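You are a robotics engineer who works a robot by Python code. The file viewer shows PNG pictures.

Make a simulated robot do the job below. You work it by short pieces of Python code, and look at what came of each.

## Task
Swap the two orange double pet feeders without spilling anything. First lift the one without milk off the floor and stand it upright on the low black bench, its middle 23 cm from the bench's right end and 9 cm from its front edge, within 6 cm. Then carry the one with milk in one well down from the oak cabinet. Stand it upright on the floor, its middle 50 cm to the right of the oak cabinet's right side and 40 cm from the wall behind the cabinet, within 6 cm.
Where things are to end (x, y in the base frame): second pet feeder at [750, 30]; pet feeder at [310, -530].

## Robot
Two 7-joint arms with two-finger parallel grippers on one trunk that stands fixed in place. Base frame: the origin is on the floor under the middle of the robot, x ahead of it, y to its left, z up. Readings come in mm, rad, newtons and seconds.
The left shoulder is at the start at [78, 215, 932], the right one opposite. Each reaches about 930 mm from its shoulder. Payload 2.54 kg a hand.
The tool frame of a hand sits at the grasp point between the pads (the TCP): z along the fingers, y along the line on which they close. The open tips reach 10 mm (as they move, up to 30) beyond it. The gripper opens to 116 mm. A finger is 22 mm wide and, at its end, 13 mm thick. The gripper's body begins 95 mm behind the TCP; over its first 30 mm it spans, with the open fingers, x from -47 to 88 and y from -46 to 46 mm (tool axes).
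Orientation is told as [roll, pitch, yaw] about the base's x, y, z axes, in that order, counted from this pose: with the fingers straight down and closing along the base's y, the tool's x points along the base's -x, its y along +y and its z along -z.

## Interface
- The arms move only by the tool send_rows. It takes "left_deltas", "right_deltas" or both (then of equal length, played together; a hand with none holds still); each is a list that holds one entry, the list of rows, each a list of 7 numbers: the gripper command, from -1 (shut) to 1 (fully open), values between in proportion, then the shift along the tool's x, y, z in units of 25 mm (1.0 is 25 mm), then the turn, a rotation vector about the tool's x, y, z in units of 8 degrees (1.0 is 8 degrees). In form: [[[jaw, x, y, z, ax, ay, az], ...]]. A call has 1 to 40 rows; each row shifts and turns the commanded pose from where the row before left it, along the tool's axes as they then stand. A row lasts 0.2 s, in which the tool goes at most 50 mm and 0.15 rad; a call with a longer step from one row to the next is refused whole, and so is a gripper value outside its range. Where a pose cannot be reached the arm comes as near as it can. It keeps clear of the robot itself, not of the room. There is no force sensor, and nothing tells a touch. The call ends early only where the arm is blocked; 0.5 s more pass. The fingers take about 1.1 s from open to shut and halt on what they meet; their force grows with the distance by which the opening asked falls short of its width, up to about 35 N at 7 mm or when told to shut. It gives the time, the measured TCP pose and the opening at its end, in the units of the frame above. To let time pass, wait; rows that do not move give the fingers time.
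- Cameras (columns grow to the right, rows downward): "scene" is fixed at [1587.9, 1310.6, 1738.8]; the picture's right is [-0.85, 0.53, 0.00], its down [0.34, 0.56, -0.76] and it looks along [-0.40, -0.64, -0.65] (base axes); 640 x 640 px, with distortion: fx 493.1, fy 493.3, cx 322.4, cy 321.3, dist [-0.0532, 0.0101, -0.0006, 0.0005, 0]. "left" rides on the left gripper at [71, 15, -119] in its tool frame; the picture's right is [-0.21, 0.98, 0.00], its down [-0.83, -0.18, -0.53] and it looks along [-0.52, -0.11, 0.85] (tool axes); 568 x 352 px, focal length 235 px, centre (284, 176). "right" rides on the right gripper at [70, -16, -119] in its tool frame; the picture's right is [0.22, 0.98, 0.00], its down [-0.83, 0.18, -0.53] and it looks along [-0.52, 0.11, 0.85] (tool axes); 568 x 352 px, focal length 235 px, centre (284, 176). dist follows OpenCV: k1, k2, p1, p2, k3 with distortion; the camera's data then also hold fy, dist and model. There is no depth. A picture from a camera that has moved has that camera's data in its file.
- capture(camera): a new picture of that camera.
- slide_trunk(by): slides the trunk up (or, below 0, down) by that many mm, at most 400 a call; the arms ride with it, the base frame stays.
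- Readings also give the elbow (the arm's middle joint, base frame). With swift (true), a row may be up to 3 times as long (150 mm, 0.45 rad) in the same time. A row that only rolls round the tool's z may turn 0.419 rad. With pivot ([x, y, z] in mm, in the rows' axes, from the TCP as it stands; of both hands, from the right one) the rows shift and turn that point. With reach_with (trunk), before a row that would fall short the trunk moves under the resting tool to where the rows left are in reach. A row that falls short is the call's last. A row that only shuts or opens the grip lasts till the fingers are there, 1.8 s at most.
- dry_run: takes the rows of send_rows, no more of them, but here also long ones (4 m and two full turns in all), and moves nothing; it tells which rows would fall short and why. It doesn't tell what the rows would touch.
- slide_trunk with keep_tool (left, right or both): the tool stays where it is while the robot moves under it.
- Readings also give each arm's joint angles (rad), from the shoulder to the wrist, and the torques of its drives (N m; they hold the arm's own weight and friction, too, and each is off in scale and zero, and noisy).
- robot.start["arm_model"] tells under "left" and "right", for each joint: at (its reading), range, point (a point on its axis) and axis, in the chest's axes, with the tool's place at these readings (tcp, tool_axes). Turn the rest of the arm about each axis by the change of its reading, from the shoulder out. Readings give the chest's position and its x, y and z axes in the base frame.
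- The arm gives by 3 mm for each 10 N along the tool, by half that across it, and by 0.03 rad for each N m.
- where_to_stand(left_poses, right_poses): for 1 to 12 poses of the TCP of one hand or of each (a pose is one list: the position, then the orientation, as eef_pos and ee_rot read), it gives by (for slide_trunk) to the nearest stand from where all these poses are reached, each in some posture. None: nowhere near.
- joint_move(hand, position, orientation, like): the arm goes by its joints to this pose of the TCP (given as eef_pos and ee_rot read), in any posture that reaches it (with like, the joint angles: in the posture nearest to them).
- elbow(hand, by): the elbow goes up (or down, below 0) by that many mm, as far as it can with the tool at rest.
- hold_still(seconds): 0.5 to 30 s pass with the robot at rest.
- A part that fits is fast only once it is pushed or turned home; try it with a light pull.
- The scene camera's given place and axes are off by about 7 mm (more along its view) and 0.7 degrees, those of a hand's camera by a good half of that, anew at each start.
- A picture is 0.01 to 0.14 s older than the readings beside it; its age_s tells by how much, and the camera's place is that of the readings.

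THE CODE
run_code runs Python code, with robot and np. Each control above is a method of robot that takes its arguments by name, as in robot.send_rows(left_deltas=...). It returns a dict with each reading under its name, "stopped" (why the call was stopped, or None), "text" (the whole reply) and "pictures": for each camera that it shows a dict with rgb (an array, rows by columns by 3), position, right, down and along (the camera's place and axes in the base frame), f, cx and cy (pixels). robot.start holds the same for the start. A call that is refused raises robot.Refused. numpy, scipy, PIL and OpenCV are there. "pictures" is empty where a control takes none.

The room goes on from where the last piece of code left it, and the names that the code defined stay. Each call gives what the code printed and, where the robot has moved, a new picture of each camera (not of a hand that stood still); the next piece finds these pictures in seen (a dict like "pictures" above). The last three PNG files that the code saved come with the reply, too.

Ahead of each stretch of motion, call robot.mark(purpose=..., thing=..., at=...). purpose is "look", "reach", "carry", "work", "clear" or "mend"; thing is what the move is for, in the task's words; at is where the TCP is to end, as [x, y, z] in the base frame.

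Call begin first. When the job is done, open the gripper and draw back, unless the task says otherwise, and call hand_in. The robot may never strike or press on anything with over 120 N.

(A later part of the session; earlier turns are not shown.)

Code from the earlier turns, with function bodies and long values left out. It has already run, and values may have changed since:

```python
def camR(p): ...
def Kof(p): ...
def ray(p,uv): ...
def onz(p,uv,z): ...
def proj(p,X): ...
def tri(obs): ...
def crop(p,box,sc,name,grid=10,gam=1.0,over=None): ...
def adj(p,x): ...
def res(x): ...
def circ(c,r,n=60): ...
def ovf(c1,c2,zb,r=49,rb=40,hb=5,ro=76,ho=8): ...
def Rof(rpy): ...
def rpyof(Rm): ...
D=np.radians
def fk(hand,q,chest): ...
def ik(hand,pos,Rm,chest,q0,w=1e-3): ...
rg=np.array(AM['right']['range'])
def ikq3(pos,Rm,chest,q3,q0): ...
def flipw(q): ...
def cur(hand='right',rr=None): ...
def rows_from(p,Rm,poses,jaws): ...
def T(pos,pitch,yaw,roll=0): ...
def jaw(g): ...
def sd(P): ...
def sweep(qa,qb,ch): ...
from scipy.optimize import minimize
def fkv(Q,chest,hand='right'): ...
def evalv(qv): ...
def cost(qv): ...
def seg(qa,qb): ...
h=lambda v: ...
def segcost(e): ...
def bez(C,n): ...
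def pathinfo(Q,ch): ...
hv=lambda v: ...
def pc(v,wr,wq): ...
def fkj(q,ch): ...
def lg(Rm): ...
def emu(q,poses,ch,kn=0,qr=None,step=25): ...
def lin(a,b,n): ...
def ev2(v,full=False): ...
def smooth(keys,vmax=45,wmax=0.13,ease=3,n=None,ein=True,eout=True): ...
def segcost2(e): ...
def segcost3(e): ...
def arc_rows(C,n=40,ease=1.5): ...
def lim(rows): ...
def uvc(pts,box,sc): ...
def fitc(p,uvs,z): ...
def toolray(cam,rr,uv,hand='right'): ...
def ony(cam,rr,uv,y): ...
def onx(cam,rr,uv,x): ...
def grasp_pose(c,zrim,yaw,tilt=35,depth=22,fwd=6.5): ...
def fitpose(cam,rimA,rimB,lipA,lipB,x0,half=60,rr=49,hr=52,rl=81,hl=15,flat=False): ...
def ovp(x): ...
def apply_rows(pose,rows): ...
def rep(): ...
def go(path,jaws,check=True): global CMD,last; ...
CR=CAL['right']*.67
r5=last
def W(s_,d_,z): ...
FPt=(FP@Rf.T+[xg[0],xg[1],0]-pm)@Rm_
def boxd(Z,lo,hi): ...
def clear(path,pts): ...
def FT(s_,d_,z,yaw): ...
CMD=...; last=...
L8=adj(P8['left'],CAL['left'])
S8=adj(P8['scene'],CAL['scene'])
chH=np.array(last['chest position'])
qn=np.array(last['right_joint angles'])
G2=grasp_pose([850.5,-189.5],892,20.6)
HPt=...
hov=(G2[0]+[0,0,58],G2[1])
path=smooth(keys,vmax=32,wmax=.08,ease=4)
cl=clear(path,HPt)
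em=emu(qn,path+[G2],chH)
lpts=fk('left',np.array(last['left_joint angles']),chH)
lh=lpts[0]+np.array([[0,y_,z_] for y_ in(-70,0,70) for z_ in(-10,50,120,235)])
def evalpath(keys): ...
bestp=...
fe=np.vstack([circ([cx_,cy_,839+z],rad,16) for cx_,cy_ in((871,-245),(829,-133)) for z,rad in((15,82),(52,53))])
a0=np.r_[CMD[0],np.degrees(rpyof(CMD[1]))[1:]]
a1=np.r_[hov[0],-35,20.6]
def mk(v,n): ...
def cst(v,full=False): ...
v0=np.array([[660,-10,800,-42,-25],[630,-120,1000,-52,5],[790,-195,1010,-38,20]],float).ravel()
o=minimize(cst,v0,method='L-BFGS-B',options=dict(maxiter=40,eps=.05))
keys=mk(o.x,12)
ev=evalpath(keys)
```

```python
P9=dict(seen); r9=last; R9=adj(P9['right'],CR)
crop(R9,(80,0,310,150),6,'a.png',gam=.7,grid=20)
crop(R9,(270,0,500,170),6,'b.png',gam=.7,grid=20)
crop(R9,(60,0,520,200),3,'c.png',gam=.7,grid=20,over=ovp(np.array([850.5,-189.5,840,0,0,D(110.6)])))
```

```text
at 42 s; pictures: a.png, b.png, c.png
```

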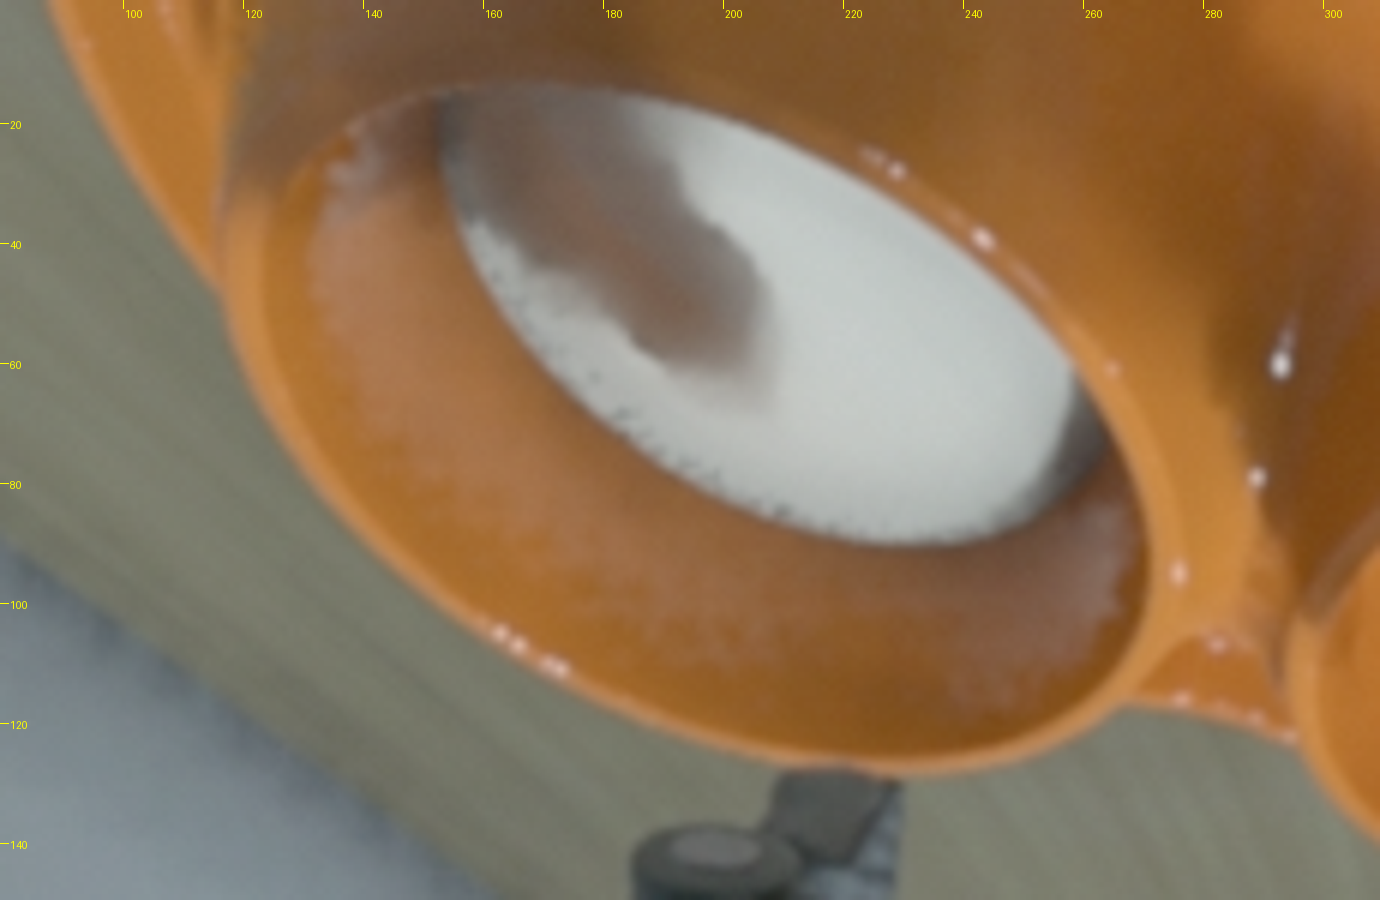

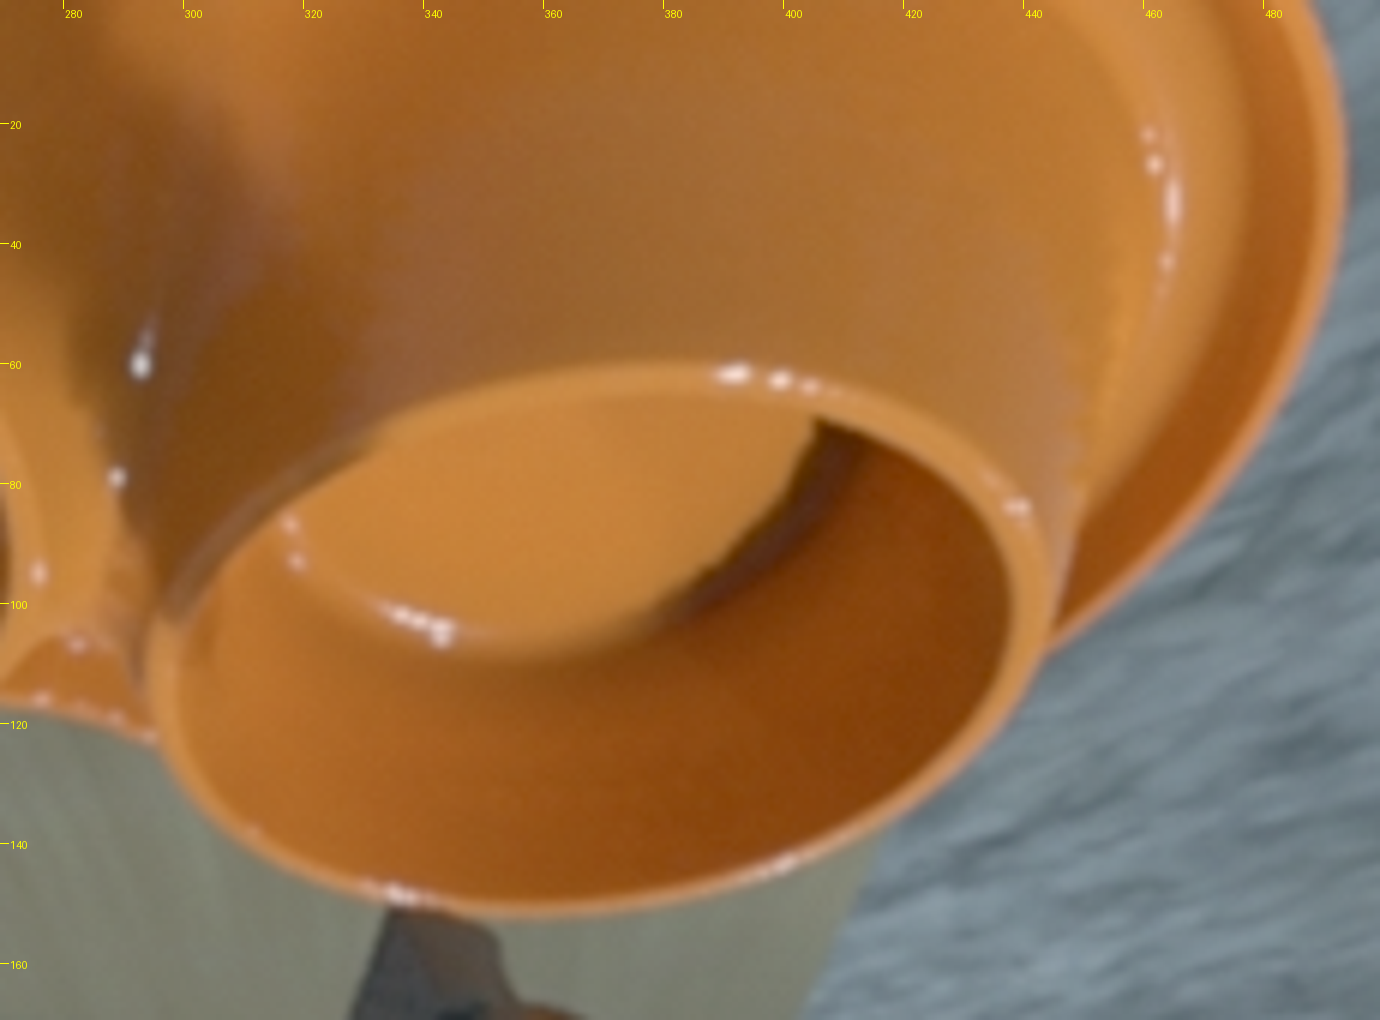

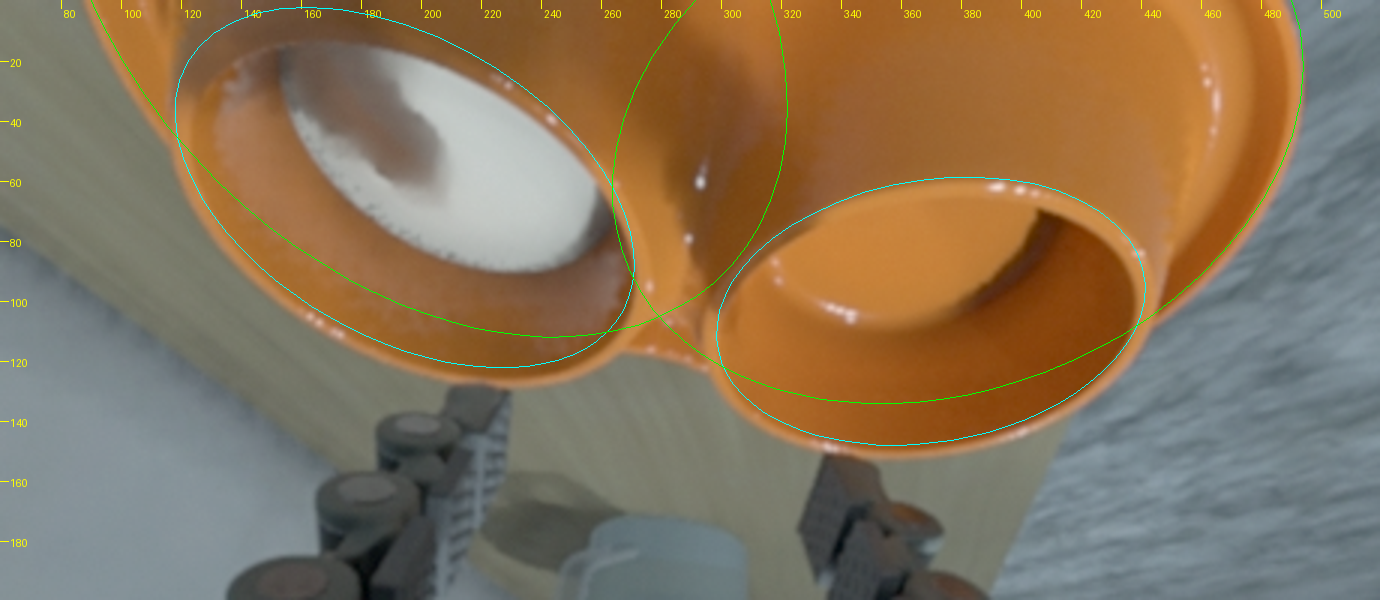

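```python
rimA=uvc([(263,280),(290,185),(360,120),(450,88),(540,83),(680,105),(800,150),(950,245),(1075,368),(1150,540),(1125,645),(1040,722),(900,756),(750,738),(600,680),(430,570),(320,440)],(80,0),6)
rimB=uvc([(178,680),(205,580),(280,505),(370,452),(520,407),(670,395),(820,417),(950,485),(1010,600),(975,710),(870,810),(700,880),(540,902),(350,875),(230,800)],(270,0),6)
xg2,e=fitpose(R9,rimA,rimB,[],[],np.array([853,-189,840,0,0,D(110.6)])); print(xg2[:3],np.degrees(xg2[3:]),e)
xg2,e=fitpose(R9,rimA,rimB,[],[],np.array([853,-189,840,0,0,D(110.6)]),flat=True); print(xg2[:3],np.degrees(xg2[3:]),e)
mc=xg2[:2]-60*np.array([np.cos(xg2[5]),np.sin(xg2[5])])
mk_=uvc([(440,130),(465,240),(530,350),(620,435),(720,497),(820,535),(920,547),(1010,532),(1080,495)],(80,0),6)
for z in (12,15,18,21,24):
    X=np.array([onz(R9,uv,xg2[2]+z) for uv in mk_]); rr=np.linalg.norm(X[:,:2]-mc,axis=1); print(z,rr.round(1),'wall r',40+.173*z)
```

```text
[ 854.151 -187.099  839.843] [  0.482  -0.172 111.312] 0.3888920058287618
[ 854.771 -186.938  839.781] [  0.     -0.    111.193] 0.4720373342813191
12 [44.9 46.5 48.2 48.5 48.7 48.8 48.1 47.  46.1] wall r 42.076
15 [43.7 44.4 45.2 45.1 45.  45.2 44.9 44.5 44.4] wall r 42.595
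18 [42.7 42.4 42.4 41.6 41.3 41.6 41.8 42.1 42.9] wall r 43.114
21 [41.9 40.6 39.6 38.3 37.6 38.  38.7 39.9 41.6] wall r 43.633
24 [41.3 39.  37.  34.9 33.9 34.5 35.8 37.9 40.5] wall r 44.152
at 42 s; pictures: none, as the robot has not moved
```

```python
G2=grasp_pose([854.5,-187.0],891.8,21.2,depth=20.5); err=cur()[0]-CMD[0]
tgt=(G2[0]-err*np.array([1,1,.6]),G2[1]); print(G2[0],tgt[0])
path=smooth([CMD,(tgt[0]+[0,0,30],tgt[1]),tgt],vmax=9,wmax=.03,ease=3); print(len(path))
robot.mark(purpose="reach",thing="pet feeder with milk",at=G2[0].round().tolist())
go(path,jaw(70))
P10=dict(seen)
```

```text
[ 844.678 -190.81   895.629] [ 844.116 -193.617  894.207]
9
meas [ 845.2 -189.8  896.4] [  0.23 -34.95  20.97] err [1.1 3.8 2.2] roterr [ 0.003  0.002 -0.002] gap 70.2 tq [22.8, -0.16, 7.53, -2.3, -0.05, 0.95, 0.02] q [1.749, 0.454, -1.854, 0.871, 1.815, -0.909, 0.024] stopped None t 44.4
at 44 s; pictures: scene, right
```

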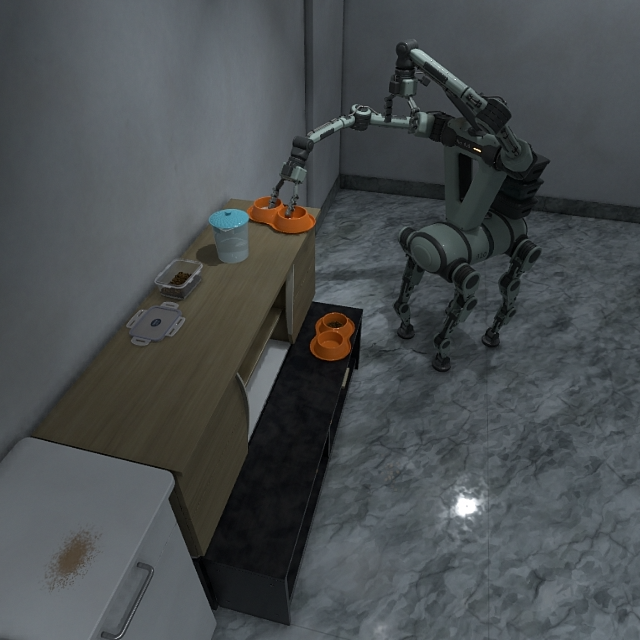

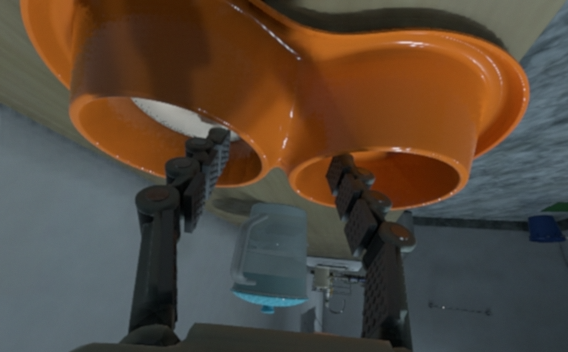

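```python
tgt=(CMD[0]+[0,-0.8,-1.2],CMD[1])
go([tgt]*7,[jaw(62),jaw(53),jaw(45),jaw(38),jaw(31),jaw(20),-1],check=False)
r11=last; P11={'right':robot.capture(camera='right')['pictures']['right']}
if 28<last['right_finger_gap']<42:
    GC2=CMD
    robot.mark(purpose="carry",thing="pet feeder with milk",at=[303,-523,55])
    go([(GC2[0]+[0,0,z],GC2[1]) for z in (1.5,5,11,18,25,30.5,34,35)],-1)
```

```text
meas [ 842.8 -192.6  895.7] [  0.23 -34.95  20.97] err [-1.3  1.8  2.7] roterr [ 0.003  0.002 -0.002] gap 35.1 tq [22.73, -0.65, 7.11, -2.43, 0.01, 0.87, -0.02] q [1.749, 0.456, -1.854, 0.874, 1.813, -0.908, 0.024] stopped None t 47.1
meas [ 844.  -192.4  930.4] [  0.34 -34.95  20.97] err [-0.1  2.   2.4] roterr [ 0.004  0.003 -0.001] gap 35.1 tq [23.95, -1.12, 7.58, -2.96, 0.02, 1.04, -0.08] q [1.785, 0.447, -1.82, 0.845, 1.819, -0.974, 0.009] stopped None t 49.0
at 49 s; pictures: scene, right
```

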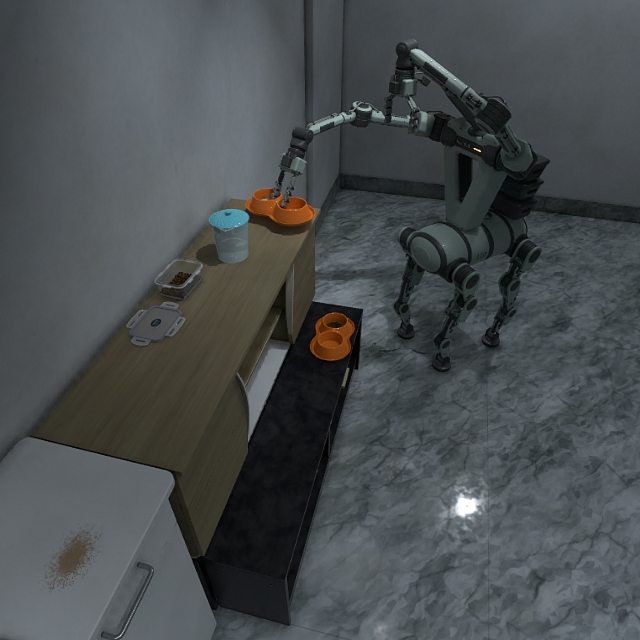

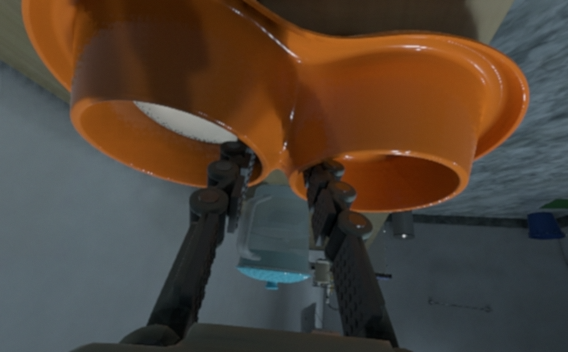

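```python
P12=dict(seen); r12=last
pm,Rm_=cur('right',r11); print('feeder centre in tool by pictures',Rm_.T@(np.array([853.2,-188.5,839.8])-pm))
FC=Rm_.T@(np.array([853.2,-188.5,839.8])-pm)
chH=np.array(last['chest position']); qn=np.array(last['right_joint angles'])
DZ=270
def FX(x_,y_,z,yaw):
    Rg=Rof([0,D(-35),D(yaw)]); return np.array([x_,y_,z])-Rg@FC,Rg
print(sd(CMD[0]+CMD[1]@FC), sd([310,-530,0]))
for yawE in (-45,):
    keys=[CMD,FT(-20,295,885,14),FT(-190,262,850,2),FT(-340,225,680,-18),FT(-445,182,440,-38),FX(310,-532,DZ+35,yawE)]
    path=smooth(keys,n=40,vmax=30,wmax=.06,ease=8)
    cl=clear(path,FPt); em=emu(qn,path,chH); qp=qn
    for (a,b_),c_,(q,e,el) in zip(path,cl,em):
        print(a.round(),np.degrees(rpyof(b_)).round(1),c_.round(),q.round(2),np.abs(q-qp).max().round(3),el.round()); qp=q
    print(lim(rows_from(*CMD,path,-1)))
    print(robot.dry_run(right_deltas=[rows_from(*CMD,path,-1)])['text'])
    print(robot.dry_run(right_deltas=[rows_from(*CMD,path[1::2]+[FX(310,-532,DZ-5,yawE)],-1)])['text'])
```

```text
feeder centre in tool by pictures [22.861 -0.102 52.222]
[150.713 316.513 872.116] [-473.779  168.875    0.   ]
[ 842. -196.  928.] [  0.  -35.   21.1] [518.  38. 114.] [ 1.79  0.46 -1.83  0.87  1.81 -0.97  0.02] 0.026 [ 394. -354. 1114.]
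[ 835. -202.  929.] [  0.  -35.   20.7] [519.  39. 115.] [ 1.8   0.5  -1.84  0.92  1.8  -0.96  0.05] 0.053 [ 388. -365. 1117.]
[ 823. -211.  931.] [  0.  -35.   20.1] [520.  40. 117.] [ 1.82  0.55 -1.85  1.    1.78 -0.95  0.09] 0.08 [ 379. -381. 1121.]
[ 807. -224.  933.] [  0.  -35.   19.3] [523.  43. 119.] [ 1.85  0.61 -1.87  1.1   1.75 -0.95  0.14] 0.097 [ 366. -400. 1126.]
[ 788. -239.  936.] [  0.  -35.   18.3] [525.  45. 122.] [ 1.88  0.68 -1.89  1.21  1.72 -0.95  0.2 ] 0.106 [ 350. -422. 1131.]
[ 766. -256.  938.] [  0.  -35.   17.2] [527.  47. 126.] [ 1.92  0.76 -1.91  1.31  1.69 -0.95  0.25] 0.108 [ 331. -444. 1134.]
[ 742. -274.  940.] [  0. -35.  16.] [529.  49. 130.] [ 1.96  0.85 -1.93  1.42  1.66 -0.96  0.3 ] 0.107 [ 309. -465. 1135.]
[ 717. -293.  941.] [  0.  -35.   14.6] [530.  50. 136.] [ 1.99  0.93 -1.95  1.52  1.62 -0.97  0.35] 0.101 [ 286. -485. 1134.]
[ 692. -310.  940.] [ -0. -35.  13.] [530.  50. 141.] [ 2.03  1.01 -1.96  1.62  1.58 -0.99  0.4 ] 0.094 [ 262. -503. 1131.]
[ 668. -327.  939.] [ -0.  -35.   11.2] [528.  48. 147.] [ 2.06  1.1  -1.97  1.7   1.54 -1.01  0.44] 0.087 [ 238. -519. 1125.]
[ 643. -344.  935.] [ -0.  -35.    9.4] [524.  46. 154.] [ 2.08  1.18 -1.99  1.78  1.5  -1.04  0.47] 0.082 [ 213. -532. 1117.]
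[ 620. -359.  930.] [ -0.  -35.    7.4] [519.  53. 161.] [ 2.11  1.26 -2.    1.86  1.46 -1.06  0.51] 0.081 [ 190. -543. 1106.]
[ 597. -374.  922.] [ -0.  -35.    5.3] [513.  68. 168.] [ 2.12  1.34 -2.01  1.93  1.42 -1.09  0.54] 0.08 [ 166. -552. 1094.]
[ 575. -388.  912.] [ -0.  -35.    3.1] [505.  86. 175.] [ 2.13  1.42 -2.01  1.99  1.37 -1.11  0.57] 0.078 [ 143. -559. 1080.]
[ 555. -400.  899.] [  0.  -35.    0.9] [495. 103. 182.] [ 2.13  1.49 -2.02  2.05  1.32 -1.12  0.6 ] 0.075 [ 121. -563. 1066.]
[ 536. -412.  884.] [  0.  -35.   -1.4] [484. 121. 189.] [ 2.12  1.56 -2.04  2.1   1.27 -1.13  0.63] 0.071 [ 100. -565. 1052.]
[ 519. -423.  867.] [  0.  -35.   -3.8] [471. 139. 195.] [ 2.1   1.63 -2.05  2.14  1.21 -1.13  0.66] 0.066 [  80. -566. 1040.]
[ 503. -433.  848.] [  0.  -35.   -6.1] [458. 156. 201.] [ 2.08  1.69 -2.07  2.18  1.15 -1.11  0.69] 0.062 [  62. -565. 1029.]
[ 488. -441.  828.] [  0.  -35.   -8.4] [444. 173. 206.] [ 2.05  1.74 -2.1   2.21  1.08 -1.09  0.73] 0.067 [  45. -563. 1021.]
[ 474. -450.  806.] [  0.  -35.  -10.8] [429. 188. 212.] [ 2.03  1.79 -2.14  2.23  1.01 -1.07  0.77] 0.072 [  30. -561. 1014.]
[ 460. -457.  784.] [  0.  -35.  -13.1] [414. 201. 218.] [ 2.    1.83 -2.18  2.24  0.93 -1.04  0.82] 0.077 [  17. -558. 1009.]
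[ 448. -464.  762.] [  0.  -35.  -15.4] [400. 214. 224.] [ 1.97  1.86 -2.23  2.25  0.85 -1.    0.88] 0.082 [   6. -556. 1006.]
[ 435. -470.  739.] [ -0.  -35.  -17.7] [386. 226. 231.] [ 1.95  1.88 -2.29  2.25  0.76 -0.96  0.95] 0.087 [  -2. -554. 1003.]
[ 423. -476.  716.] [ -0. -35. -20.] [374. 238. 237.] [ 1.94  1.89 -2.35  2.24  0.67 -0.93  1.03] 0.091 [  -8. -552. 1001.]
[ 411. -481.  692.] [ -0.  -35.  -22.3] [362. 249. 245.] [ 1.94  1.9  -2.43  2.22  0.58 -0.9   1.11] 0.095 [ -12. -550.  999.]
[ 399. -486.  668.] [ -0.  -35.  -24.5] [352. 261. 252.] [ 1.95  1.91 -2.52  2.2   0.48 -0.87  1.2 ] 0.097 [ -13. -550.  995.]
[ 387. -491.  644.] [ -0.  -35.  -26.8] [343. 272. 260.] [ 1.95  1.89 -2.57  2.18  0.38 -0.84  1.32] 0.12 [  -9. -551.  997.]
[ 376. -495.  619.] [ -0.  -35.  -28.9] [335. 283. 266.] [ 1.86  1.82 -2.57  2.14  0.25 -0.8   1.54] 0.216 [  11. -557. 1012.]
[ 365. -499.  594.] [ -0.  -35.  -31.1] [328. 294. 273.] [ 1.69  1.69 -2.57  2.1   0.1  -0.78  1.83] 0.291 [  50. -564. 1029.]
[ 354. -503.  567.] [ -0.  -35.  -33.1] [324. 305. 279.] [ 1.52  1.57 -2.57  2.04 -0.02 -0.79  2.08] 0.254 [  89. -565. 1032.]
[ 345. -507.  540.] [  0.  -35.  -35.1] [319. 314. 285.] [ 1.4   1.47 -2.57  1.98 -0.11 -0.81  2.29] 0.204 [ 122. -562. 1025.]
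[ 336. -510.  513.] [ -0. -35. -37.] [317. 324. 291.] [ 1.3   1.37 -2.57  1.91 -0.17 -0.84  2.46] 0.176 [ 152. -556. 1012.]
[ 328. -513.  484.] [  0.  -35.  -38.7] [314. 332. 296.] [ 1.2   1.27 -2.55  1.83 -0.2  -0.86  2.61] 0.147 [ 178. -547.  993.]
[ 321. -516.  456.] [  0.  -35.  -40.2] [314. 338. 301.] [ 1.1   1.19 -2.53  1.74 -0.21 -0.87  2.73] 0.116 [ 197. -536.  971.]
[ 315. -518.  429.] [  0.  -35.  -41.6] [316. 345. 305.] [ 1.01  1.11 -2.51  1.65 -0.22 -0.87  2.82] 0.09 [ 210. -524.  949.]
[ 311. -520.  406.] [  0.  -35.  -42.7] [319. 352. 308.] [ 0.94  1.05 -2.49  1.57 -0.22 -0.87  2.89] 0.083 [ 218. -513.  928.]
[ 307. -522.  387.] [  0.  -35.  -43.7] [323. 359. 310.] [ 0.88  1.   -2.47  1.5  -0.21 -0.86  2.94] 0.073 [ 222. -504.  911.]
[ 304. -523.  373.] [  0.  -35.  -44.4] [326. 365. 312.] [ 0.84  0.97 -2.46  1.44 -0.2  -0.85  2.97] 0.057 [ 224. -496.  898.]
[ 303. -524.  364.] [  0.  -35.  -44.8] [327. 369. 313.] [ 0.82  0.94 -2.45  1.4  -0.2  -0.84  2.99] 0.036 [ 225. -491.  891.]
[ 302. -524.  361.] [  0. -35. -45.] [328. 370. 314.] [ 0.81  0.94 -2.45  1.39 -0.2  -0.84  3.  ] 0.012 [ 225. -489.  888.]
(np.float64(31.0), np.float64(0.041))
every row is in reach
every row is in reach
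at 49 s; pictures: scene
```

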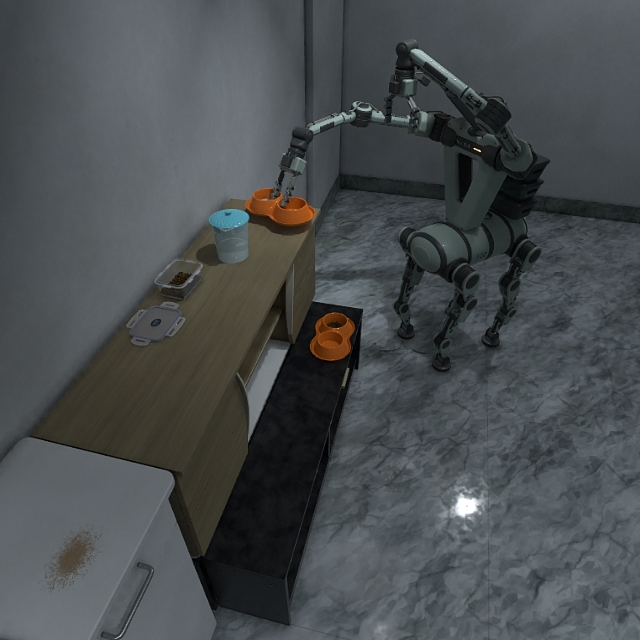

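```python
endT=FX(310,-532,DZ+35,-50)
a0=np.r_[CMD[0],np.degrees(rpyof(CMD[1]))[2]]
def mk2(v,n):
    a1=np.r_[FX(310,-532,DZ+35,v[-1])[0],v[-1]]
    B=bez([a0]+list(v[:-1].reshape(-1,4))+[a1],n); return [T(b_[:3],-35,b_[3]) for b_ in B]
def cst2(v,full=False):
    path=mk2(v,25)[1:]; cl=clear(path,FPt); em=emu(qn,path,chH,step=80); Q=np.array([qn]+[e[0] for e in em])
    dp=np.linalg.norm(np.diff([CMD[0]]+[a for a,_ in path],axis=0),axis=1); dq=np.diff(Q,axis=0)
    need=np.minimum(36+np.cumsum(dp)*.12,80)
    if full: return dp.sum(),cl.min(0),np.abs(dq).sum(0),Q.min(0),Q.max(0)
    return np.sqrt(24*(dp**2).sum())+150*np.sqrt(24*(dq**2).sum())+.5*(hv(need-cl[:,1])+hv(80-cl[:,0])+hv(100-cl[:,2]))+3e3*(hv(Q-rg[:,1]+.3)+hv(rg[:,0]+.3-Q)+hv(Q[:,1]-1.25))+100*sum(e[1] for e in em)
v0=np.r_[np.array([[680,-290,970,0],[500,-390,950,-30],[420,-450,600,-50]],float).ravel(),-55]
o=minimize(cst2,v0,method='L-BFGS-B',options=dict(maxiter=50,eps=.05)); print(o.x[:-1].reshape(-1,4).round(),o.x[-1]); print(cst2(o.x,True))
keys=mk2(o.x,14); keys[0]=CMD; yawE=o.x[-1]
path=smooth(keys,n=40,vmax=30,wmax=.06,ease=8)
cl=clear(path,FPt); em=emu(qn,path,chH); qp=qn
for (a,b_),c_,(q,e,el) in zip(path,cl,em):
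    print(a.round(),np.degrees(rpyof(b_)).round(1),c_.round(),q.round(2),np.abs(q-qp).max().round(3),el.round()); qp=q
print(lim(rows_from(*CMD,path,-1)))
print(robot.dry_run(right_deltas=[rows_from(*CMD,path,-1)])['text'])
print(robot.dry_run(right_deltas=[rows_from(*CMD,path[1::2]+[FX(310,-532,DZ-5,yawE)],-1)])['text'])
```

```text
[[ 719. -408. 1044.    7.]
 [ 534. -474. 1069. -130.]
 [ 626. -536.  510. -129.]] -165.54823127773074
(np.float64(1019.302680862631), array([294.164,  55.463,  99.106]), array([1.812, 0.666, 0.652, 1.796, 1.071, 1.093, 2.753]), array([ 0.766,  0.447, -2.282,  0.452,  1.346, -1.593,  0.009]), array([ 2.182,  0.848, -1.82 ,  1.547,  1.943, -0.974,  2.762]))
[ 842. -198.  930.] [  0.  -35.   20.8] [519.  39. 113.] [ 1.79  0.46 -1.83  0.87  1.81 -0.97  0.02] 0.024 [ 394. -354. 1115.]
[ 836. -208.  935.] [  0.  -35.   19.5] [524.  44. 111.] [ 1.81  0.5  -1.84  0.92  1.79 -0.97  0.06] 0.047 [ 387. -365. 1120.]
[ 825. -224.  944.] [  0.  -35.   17.6] [533.  53. 107.] [ 1.84  0.55 -1.86  0.99  1.77 -0.97  0.12] 0.07 [ 377. -381. 1127.]
[ 812. -244.  954.] [  0.  -35.   14.7] [543.  63. 102.] [ 1.89  0.61 -1.88  1.07  1.74 -0.98  0.2 ] 0.082 [ 363. -400. 1136.]
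[ 796. -265.  964.] [ -0.  -35.   10.8] [554.  74. 100.] [ 1.93  0.67 -1.91  1.15  1.7  -1.    0.3 ] 0.102 [ 348. -417. 1145.]
[ 781. -285.  973.] [ -0.  -35.    5.8] [562.  82.  99.] [ 1.98  0.72 -1.94  1.23  1.65 -1.02  0.42] 0.124 [ 334. -431. 1153.]
[ 767. -302.  979.] [ -0.  -35.    0.1] [568.  88. 101.] [ 2.03  0.76 -1.98  1.3   1.6  -1.05  0.56] 0.135 [ 322. -442. 1161.]
[ 752. -319.  983.] [  0. -35.  -6.] [572.  92. 104.] [ 2.07  0.79 -2.01  1.36  1.55 -1.08  0.7 ] 0.136 [ 311. -450. 1167.]
[ 738. -334.  985.] [  0.  -35.  -12.1] [575.  95. 106.] [ 2.1   0.81 -2.04  1.41  1.5  -1.13  0.83] 0.131 [ 302. -457. 1171.]
[ 726. -348.  986.] [ -0.  -35.  -18.4] [575.  95. 111.] [ 2.13  0.83 -2.06  1.45  1.46 -1.17  0.95] 0.126 [ 295. -461. 1175.]
[ 713. -361.  985.] [ -0.  -35.  -24.6] [574.  94. 117.] [ 2.15  0.84 -2.09  1.48  1.42 -1.22  1.07] 0.121 [ 290. -464. 1177.]
[ 701. -373.  982.] [  0.  -35.  -30.9] [571.  91. 123.] [ 2.17  0.85 -2.11  1.51  1.4  -1.27  1.19] 0.116 [ 287. -466. 1179.]
[ 690. -384.  977.] [  0.  -35.  -37.3] [566.  86. 128.] [ 2.18  0.85 -2.13  1.53  1.37 -1.32  1.3 ] 0.112 [ 285. -467. 1180.]
[ 679. -395.  970.] [  0.  -35.  -43.6] [560.  80. 135.] [ 2.18  0.85 -2.14  1.54  1.36 -1.37  1.41] 0.108 [ 284. -467. 1180.]
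[ 669. -405.  962.] [  0.  -35.  -49.9] [551.  74. 133.] [ 2.18  0.85 -2.16  1.55  1.35 -1.41  1.51] 0.105 [ 285. -467. 1179.]
[ 659. -415.  952.] [ -0.  -35.  -56.2] [542.  72. 126.] [ 2.17  0.85 -2.18  1.55  1.34 -1.46  1.61] 0.102 [ 287. -466. 1178.]
[ 649. -424.  940.] [  0.  -35.  -62.5] [530.  72. 120.] [ 2.15  0.84 -2.19  1.54  1.34 -1.49  1.71] 0.099 [ 290. -466. 1175.]
[ 639. -433.  927.] [  0.  -35.  -68.7] [518.  77. 115.] [ 2.13  0.84 -2.21  1.53  1.35 -1.53  1.81] 0.097 [ 293. -465. 1171.]
[ 630. -441.  911.] [  0.  -35.  -74.9] [504.  87. 112.] [ 2.11  0.83 -2.22  1.52  1.35 -1.55  1.9 ] 0.094 [ 297. -464. 1165.]
[ 620. -450.  893.] [  0. -35. -81.] [489.  99. 107.] [ 2.08  0.83 -2.24  1.5   1.36 -1.57  2.  ] 0.092 [ 301. -463. 1159.]
[ 611. -457.  873.] [ -0.  -35.  -87.1] [472. 113. 103.] [ 2.04  0.83 -2.25  1.48  1.38 -1.59  2.09] 0.089 [ 305. -463. 1151.]
[ 602. -465.  851.] [  0. -35. -93.] [454. 130. 101.] [ 2.    0.82 -2.26  1.45  1.39 -1.59  2.17] 0.086 [ 310. -462. 1141.]
[ 592. -472.  827.] [  0.  -35.  -98.8] [435. 148. 101.] [ 1.95  0.82 -2.26  1.42  1.41 -1.59  2.26] 0.083 [ 315. -461. 1130.]
[ 583. -479.  800.] [   0.   -35.  -104.5] [416. 166.  99.] [ 1.9   0.82 -2.27  1.38  1.43 -1.59  2.33] 0.078 [ 320. -460. 1117.]
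[ 573. -486.  771.] [   0.  -35. -110.] [395. 182.  99.] [ 1.84  0.81 -2.28  1.34  1.45 -1.57  2.41] 0.073 [ 325. -459. 1103.]
[ 563. -493.  740.] [   0.   -35.  -115.4] [375. 199. 101.] [ 1.77  0.81 -2.28  1.29  1.48 -1.55  2.47] 0.067 [ 329. -457. 1087.]
[ 551. -499.  707.] [   0.   -35.  -120.6] [355. 217. 105.] [ 1.7   0.8  -2.28  1.23  1.51 -1.52  2.53] 0.073 [ 334. -455. 1069.]
[ 539. -505.  671.] [   0.   -35.  -125.6] [338. 236. 109.] [ 1.62  0.78 -2.28  1.16  1.54 -1.48  2.59] 0.08 [ 337. -451. 1049.]
[ 526. -510.  634.] [   0.   -35.  -130.3] [323. 255. 114.] [ 1.53  0.77 -2.27  1.09  1.57 -1.44  2.63] 0.086 [ 340. -447. 1026.]
[ 511. -515.  596.] [  -0.   -35.  -134.9] [312. 273. 122.] [ 1.44  0.75 -2.26  1.01  1.61 -1.4   2.67] 0.092 [ 342. -442. 1002.]
[ 494. -519.  557.] [   0.   -35.  -139.3] [300. 283. 133.] [ 1.34  0.72 -2.25  0.92  1.65 -1.35  2.69] 0.098 [ 341. -435.  975.]
[ 474. -523.  518.] [   0.   -35.  -143.6] [294. 295. 146.] [ 1.24  0.7  -2.23  0.82  1.7  -1.31  2.7 ] 0.102 [ 338. -428.  947.]
[ 451. -526.  480.] [   0.   -35.  -147.8] [295. 309. 162.] [ 1.13  0.67 -2.2   0.71  1.75 -1.27  2.71] 0.106 [ 332. -419.  918.]
[ 426. -528.  446.] [   0.   -35.  -151.8] [302. 325. 179.] [ 1.03  0.64 -2.18  0.61  1.8  -1.23  2.71] 0.104 [ 322. -410.  890.]
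[ 400. -529.  417.] [   0.   -35.  -155.6] [314. 344. 199.] [ 0.94  0.62 -2.15  0.53  1.84 -1.2   2.71] 0.087 [ 311. -404.  868.]
[ 374. -529.  396.] [   0.   -35.  -158.9] [327. 364. 218.] [ 0.88  0.61 -2.13  0.49  1.88 -1.18  2.73] 0.065 [ 300. -403.  853.]
[ 352. -529.  381.] [  -0.   -35.  -161.8] [340. 382. 236.] [ 0.83  0.62 -2.11  0.47  1.9  -1.15  2.74] 0.048 [ 290. -403.  843.]
[ 335. -529.  370.] [   0.   -35.  -163.8] [349. 395. 250.] [ 0.8   0.62 -2.1   0.46  1.92 -1.13  2.75] 0.036 [ 282. -404.  836.]
[ 324. -529.  363.] [   0.   -35.  -165.1] [355. 404. 258.] [ 0.77  0.62 -2.09  0.46  1.93 -1.12  2.76] 0.023 [ 277. -405.  832.]
[ 321. -529.  361.] [  -0.   -35.  -165.5] [358. 407. 261.] [ 0.77  0.62 -2.09  0.45  1.94 -1.12  2.76] 0.008 [ 275. -405.  830.]
(np.float64(44.3), np.float64(0.11))
every row is in reach
right hand would fall short: row 21 (row 21: the arm is stretched; short by 23.0 mm and 0.0 rad; the last pose is in reach with the trunk moved by -100.0 mm; with reach_with the robot looks for a place from which the rows are in reach)
at 49 s; pictures: scene
```

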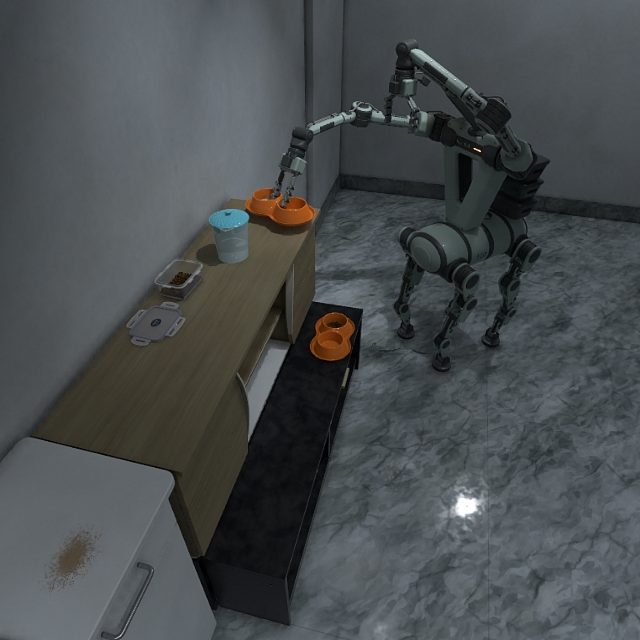

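```python
qb,_=ikq3(*CMD,chH,qn[2]-0.2,qn)
def mk3(v,n,yE):
    a1=np.r_[FX(310,-532,DZ+35,yE)[0],yE]
    B=bez([a0]+list(v.reshape(-1,4))+[a1],n); return [T(b_[:3],-35,b_[3]) for b_ in B],B
def cst3(v,yE,full=False):
    path,B=mk3(v,25,yE); path=path[1:]; cl=clear(path,FPt); em=emu(qn,path,chH,step=80); Q=np.array([qn]+[e[0] for e in em])
    dp=np.linalg.norm(np.diff(B[:,:3],axis=0),axis=1); dq=np.diff(Q,axis=0); dy=np.diff(B[:,3])
    need=np.minimum(36+np.cumsum(dp)*.1,70)
    if full: return dp.sum().round(),np.abs(dy).sum().round(),cl.min(0).round(),Q.min(0).round(2),Q.max(0).round(2),Q[-1].round(2)
    return np.sqrt(24*(dp**2).sum())+2*np.sqrt(24*(dy**2).sum())+100*np.sqrt(24*(dq**2).sum())+.5*(hv(need-cl[:,1])+hv(80-cl[:,0])+hv(100-cl[:,2]))+1e3*(hv(Q-rg[:,1]+.2)+hv(rg[:,0]+.2-Q)+hv(Q[:,1]-1.2))+100*sum(e[1] for e in em)
sols={}
for yE in (-45,-70,-91):
    v0=np.array([[680,-290,970,0],[500,-390,950,yE*.6],[420,-450,600,yE]],float).ravel()
    o=minimize(cst3,v0,args=(yE,),method='L-BFGS-B',options=dict(maxiter=30,eps=.05)); sols[yE]=o.x
    print(yE,round(o.fun),o.x.reshape(-1,4).round().tolist()); print('   ',cst3(o.x,yE,True))
    keys=mk3(o.x,14,yE)[0]; keys[0]=CMD; path=smooth(keys,n=40,vmax=30,wmax=.06,ease=8)
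    for q0 in (qn,qb):
        Q=np.array([q0]+[e[0] for e in emu(q0,path+[FX(310,-532,DZ+15,yE),FX(310,-532,DZ-5,yE)],chH)]); print('    rate',np.abs(np.diff(Q,axis=0)).max(0).round(2),'q2max',Q[:,1].max().round(2),'end',Q[-1].round(2))
    print('   ',lim(rows_from(*CMD,path,-1)),robot.dry_run(right_deltas=[rows_from(*CMD,path[1::2]+[FX(310,-532,DZ-5,yE)],-1)])['text'])
```

```text
-45 1721 [[628.0, -449.0, 1034.0, 7.0], [594.0, -538.0, 1009.0, -60.0], [649.0, -440.0, 462.0, -36.0]]
    (np.float64(1031.0), np.float64(66.0), array([203.,  53., 100.]), array([ 0.71,  0.45, -2.33,  0.84, -0.22, -1.14,  0.01]), array([ 2.14,  1.25, -1.82,  1.82,  1.82, -0.78,  2.89]), array([ 0.71,  0.99, -2.28,  1.39, -0.22, -0.82,  2.89]))
    rate [0.09 0.07 0.03 0.1  0.09 0.04 0.1 ] q2max 1.25 end [ 0.62  0.88 -2.25  1.2  -0.23 -0.77  2.97]
    rate [0.1  0.06 0.04 0.1  0.09 0.03 0.11] q2max 1.16 end [ 0.67  0.85 -2.34  1.2  -0.21 -0.78  3.  ]
    (np.float64(36.8), np.float64(0.063)) every row is in reach
-70 1724 [[648.0, -434.0, 1041.0, 7.0], [583.0, -544.0, 1001.0, -62.0], [627.0, -470.0, 483.0, -46.0]]
    (np.float64(1024.0), np.float64(91.0), array([223.,  54., 100.]), array([ 0.82,  0.45, -2.35,  0.84,  0.25, -1.17,  0.01]), array([ 2.14,  1.24, -1.82,  1.81,  1.82, -0.89,  2.96]), array([ 0.82,  0.9 , -2.31,  1.38,  0.25, -0.89,  2.96]))
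    rate [0.09 0.07 0.02 0.1  0.06 0.04 0.11] q2max 1.24 end [ 0.72  0.79 -2.29  1.19  0.27 -0.82  2.98]
    rate [0.1  0.06 0.03 0.1  0.06 0.04 0.11] q2max 1.14 end [ 0.74  0.78 -2.34  1.19  0.28 -0.81  3.  ]
    (np.float64(36.7), np.float64(0.067)) every row is in reach
-91 1751 [[667.0, -427.0, 1039.0, 7.0], [553.0, -530.0, 1002.0, -63.0], [621.0, -495.0, 499.0, -58.0]]
    (np.float64(1017.0), np.float64(112.0), array([240.,  54., 100.]), array([ 0.87,  0.45, -2.34,  0.84,  0.64, -1.22,  0.01]), array([ 2.15,  1.22, -1.82,  1.83,  1.82, -0.9 ,  2.98]), array([ 0.87,  0.83, -2.3 ,  1.29,  0.64, -0.9 ,  2.98]))
    rate [0.08 0.07 0.02 0.1  0.05 0.04 0.1 ] q2max 1.23 end [ 0.77  0.73 -2.28  1.1   0.68 -0.82  2.97]
    rate [0.09 0.06 0.04 0.1  0.06 0.04 0.11] q2max 1.12 end [ 0.8   0.71 -2.35  1.1   0.71 -0.8   3.  ]
    (np.float64(35.6), np.float64(0.073)) every row is in reach
at 49 s; pictures: scene
```

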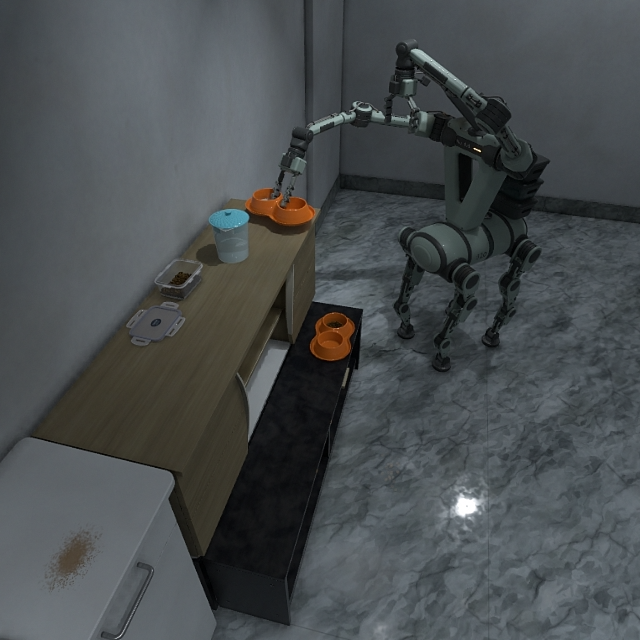

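```python
yE=-45
keys=mk3(sols[yE],14,yE)[0]; keys[0]=CMD; path=smooth(keys,n=40,vmax=30,wmax=.06,ease=8)
print(max(np.abs(np.degrees(rpyof(b_))[:2]-[0,-35]).max() for a,b_ in path))
robot.mark(purpose="carry",thing="pet feeder with milk",at=FX(310,-530,0,yE)[0].round().tolist())
go(path,-1)
pm,Rm_=cur(); print(pm+Rm_@FC)
```

```text
6.027151121373364e-13
meas [ 302.6 -521.1  362.2] [  0.06 -34.89 -45.03] err [0.5 2.9 1.3] roterr [ 0.002  0.001 -0.   ] gap 35.1 tq [5.84, 11.15, 2.85, 0.59, -0.41, -0.98, 0.01] q [0.52, 1.054, -1.962, 1.398, -0.248, -0.794, 2.723] stopped None t 57.5
[ 310.425 -529.005  306.289]
at 57 s; pictures: scene, right
```

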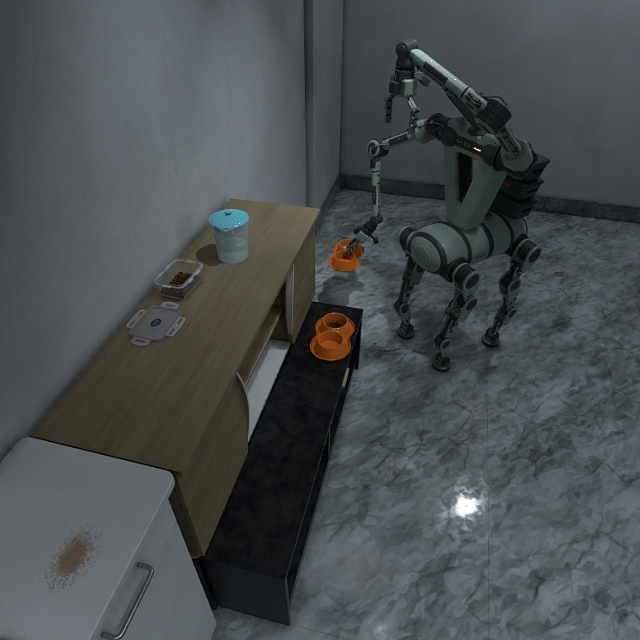

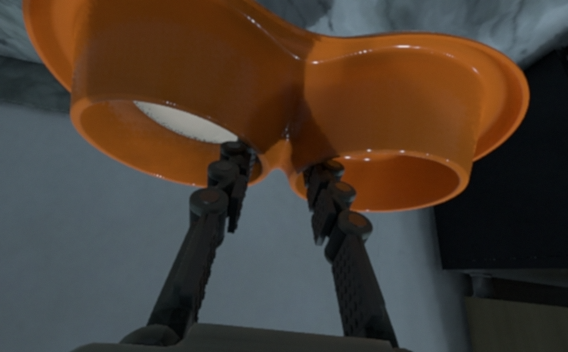

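```python
P13=dict(seen)
last=robot.slide_trunk(by=-280); print(last['text'])
pm,Rm_=cur(); cen=pm+Rm_@FC; print(cen)
CMD=(CMD[0]+[0,0,-280],CMD[1]); rep()
if last['stopped'] is None and 15<cen[2]<40:
    tgt=(CMD[0]+[310-cen[0],-530-cen[1],-cen[2]-0.5],CMD[1])
    path=smooth([CMD,((CMD[0]+tgt[0])/2,CMD[1]),tgt],vmax=5.5,wmax=.03,ease=3); print(len(path))
    go(path,-1)
    pm,Rm_=cur(); print(pm+Rm_@FC)
```

```text
t: 61.5
left_eef_pos: [481.4, 2.8, 907.9]
left_ee_rot: [0.0, 0.001, -0.001]
left_finger_gap: 115.9
left_joint angles: [2.244, 0.227, -1.456, 1.222, -0.995, 2.009, -1.976]
left_joint torques: [21.74, 1.09, 8.06, -2.74, 0.11, 0.06, 0.11]
left_elbow: [347.1, 274.2, 990.1]
right_eef_pos: [303.2, -521.4, 83.5]
right_ee_rot: [0.001, -0.609, -0.786]
right_finger_gap: 35.1
right_joint angles: [0.522, 1.052, -1.967, 1.398, -0.248, -0.796, 2.726]
right_joint torques: [5.29, 11.12, 2.54, 0.43, -0.21, -1.08, -0.06]
right_elbow: [166.6, -513.2, 604.8]
trunk travel left (down, up): [-7.0, 282.0]
chest position: [48.5, 0.8, 771.4]
chest axes: [[1.0, 0.0, -0.0001], [0.0, 1.0, 0.0002], [0.0001, -0.0002, 1.0]]
[ 311.025 -529.305   27.589]
meas [ 303.2 -521.4   83.5] [  0.06 -34.89 -45.03] err [1.1 2.6 2.6] roterr [ 0.002  0.001 -0.   ] gap 35.1 tq [5.29, 11.12, 2.54, 0.43, -0.21, -1.08, -0.06] q [0.522, 1.052, -1.967, 1.398, -0.248, -0.796, 2.726] stopped None t 61.5
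8
meas [ 301.  -521.9   53.7] [  0.11 -34.84 -45.03] err [-0.1  2.8  0.9] roterr [0.003 0.001 0.001] gap 35.1 tq [5.7, 10.73, 2.57, -0.23, -0.23, -1.09, -0.09] q [0.445, 0.984, -1.899, 1.272, -0.276, -0.75, 2.747] stopped None t 63.5
[ 308.822 -529.729   -2.222]
at 63 s; pictures: scene, right, left
```

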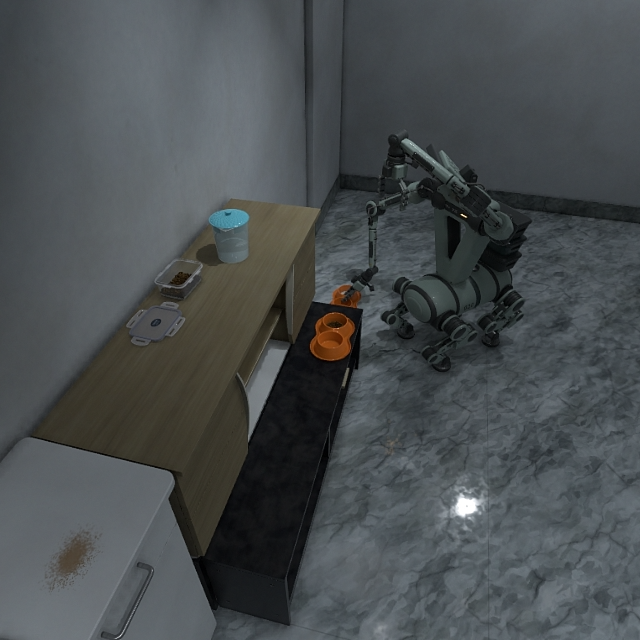

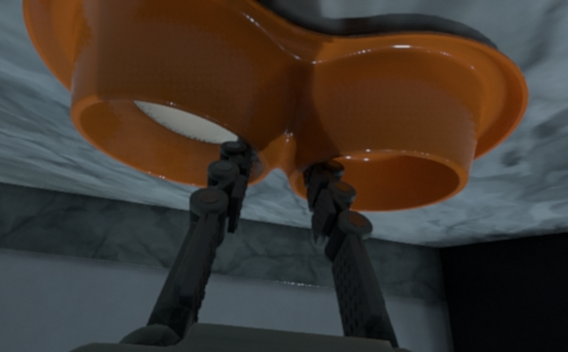

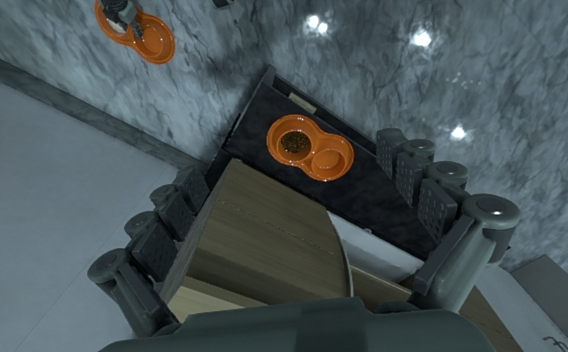

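```python
P14=dict(seen)
go([(CMD[0]+[0,0,-1.6],CMD[1]),(CMD[0]+[0,0,-3],CMD[1])],-1)
```

```text
meas [ 301.4 -521.5   53.7] [  0.23 -34.78 -45.03] err [0.3 3.2 3.9] roterr [0.005 0.    0.002] gap 35.1 tq [4.74, 10.43, 2.22, -0.04, -0.33, -0.96, 0.01] q [0.44, 0.977, -1.895, 1.26, -0.281, -0.747, 2.752] stopped None t 64.1
at 64 s; pictures: scene
```

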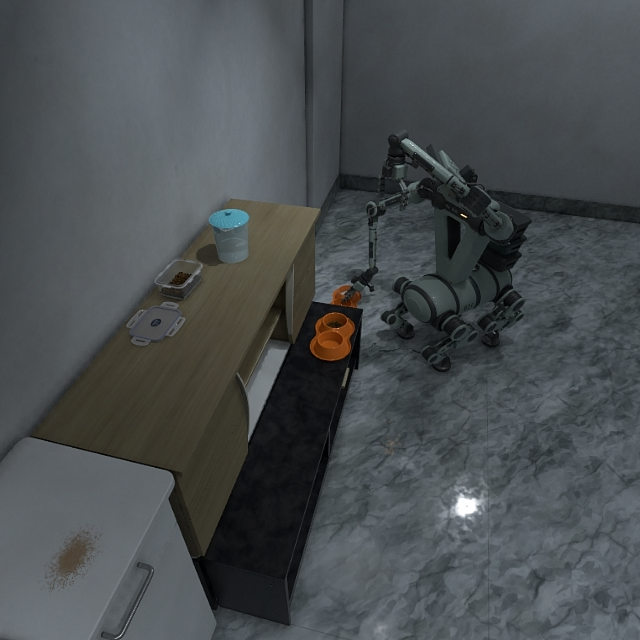

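```python
ch=np.array(last['chest position'])
print(ch,fkj(np.array([0.445,0.984,-1.899,1.272,-0.276,-0.75,2.747]),ch)[0],fkj(np.array(last['right_joint angles']),ch)[0],fkj(np.array(r5['right_joint angles']),np.array(r5['chest position']))[0])
robot.mark(purpose="clear",thing="pet feeder with milk",at=(CMD[0]+[-25,25,170]).round().tolist())
seat=(CMD[0]+[0,0,-1.2],CMD[1])
go([seat]*4,[-1,jaw(38),jaw(52),jaw(70)],check=False)
if last['right_finger_gap']>62:
    keys=[CMD,(CMD[0]+[0,0,30],CMD[1]),(CMD[0]+[-3,3,70],CMD[1]),(CMD[0]+[-12,12,120],Rof([0,D(-30),D(-45)])),(CMD[0]+[-25,25,170],Rof([0,D(-18),D(-45)]))]
    path=smooth(keys,vmax=17,wmax=.07,ease=4); n=len(path); print(n)
    go(path,[jaw(70) if a[2]-CMD[0][2]<75 else 1 for a,b_ in path])
```

```text
[ 47.7  -0.1 770.7] [ 301.24  -522.749   55.149] [ 301.919 -522.768   52.956] [ 275.87  -478.475   53.495]
meas [ 300.5 -521.9   50.7] [  0.23 -34.78 -45.03] err [-0.6  2.8  2.1] roterr [0.005 0.    0.002] gap 69.9 tq [5.41, 11.3, 1.86, 0.15, -0.28, -0.88, -0.03] q [0.436, 0.972, -1.894, 1.251, -0.283, -0.745, 2.758] stopped None t 66.0
15
meas [ 276.2 -497.3  220.9] [  0.11 -18.22 -45.03] err [0.1 2.4 2.3] roterr [-0.001 -0.004  0.   ] gap 116.1 tq [4.34, 10.94, 4.28, 1.89, -0.21, -0.31, -0.07] q [0.665, 1.515, -1.824, 1.929, 0.3, -0.658, 2.065] stopped None t 69.3
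at 69 s; pictures: scene, right
```

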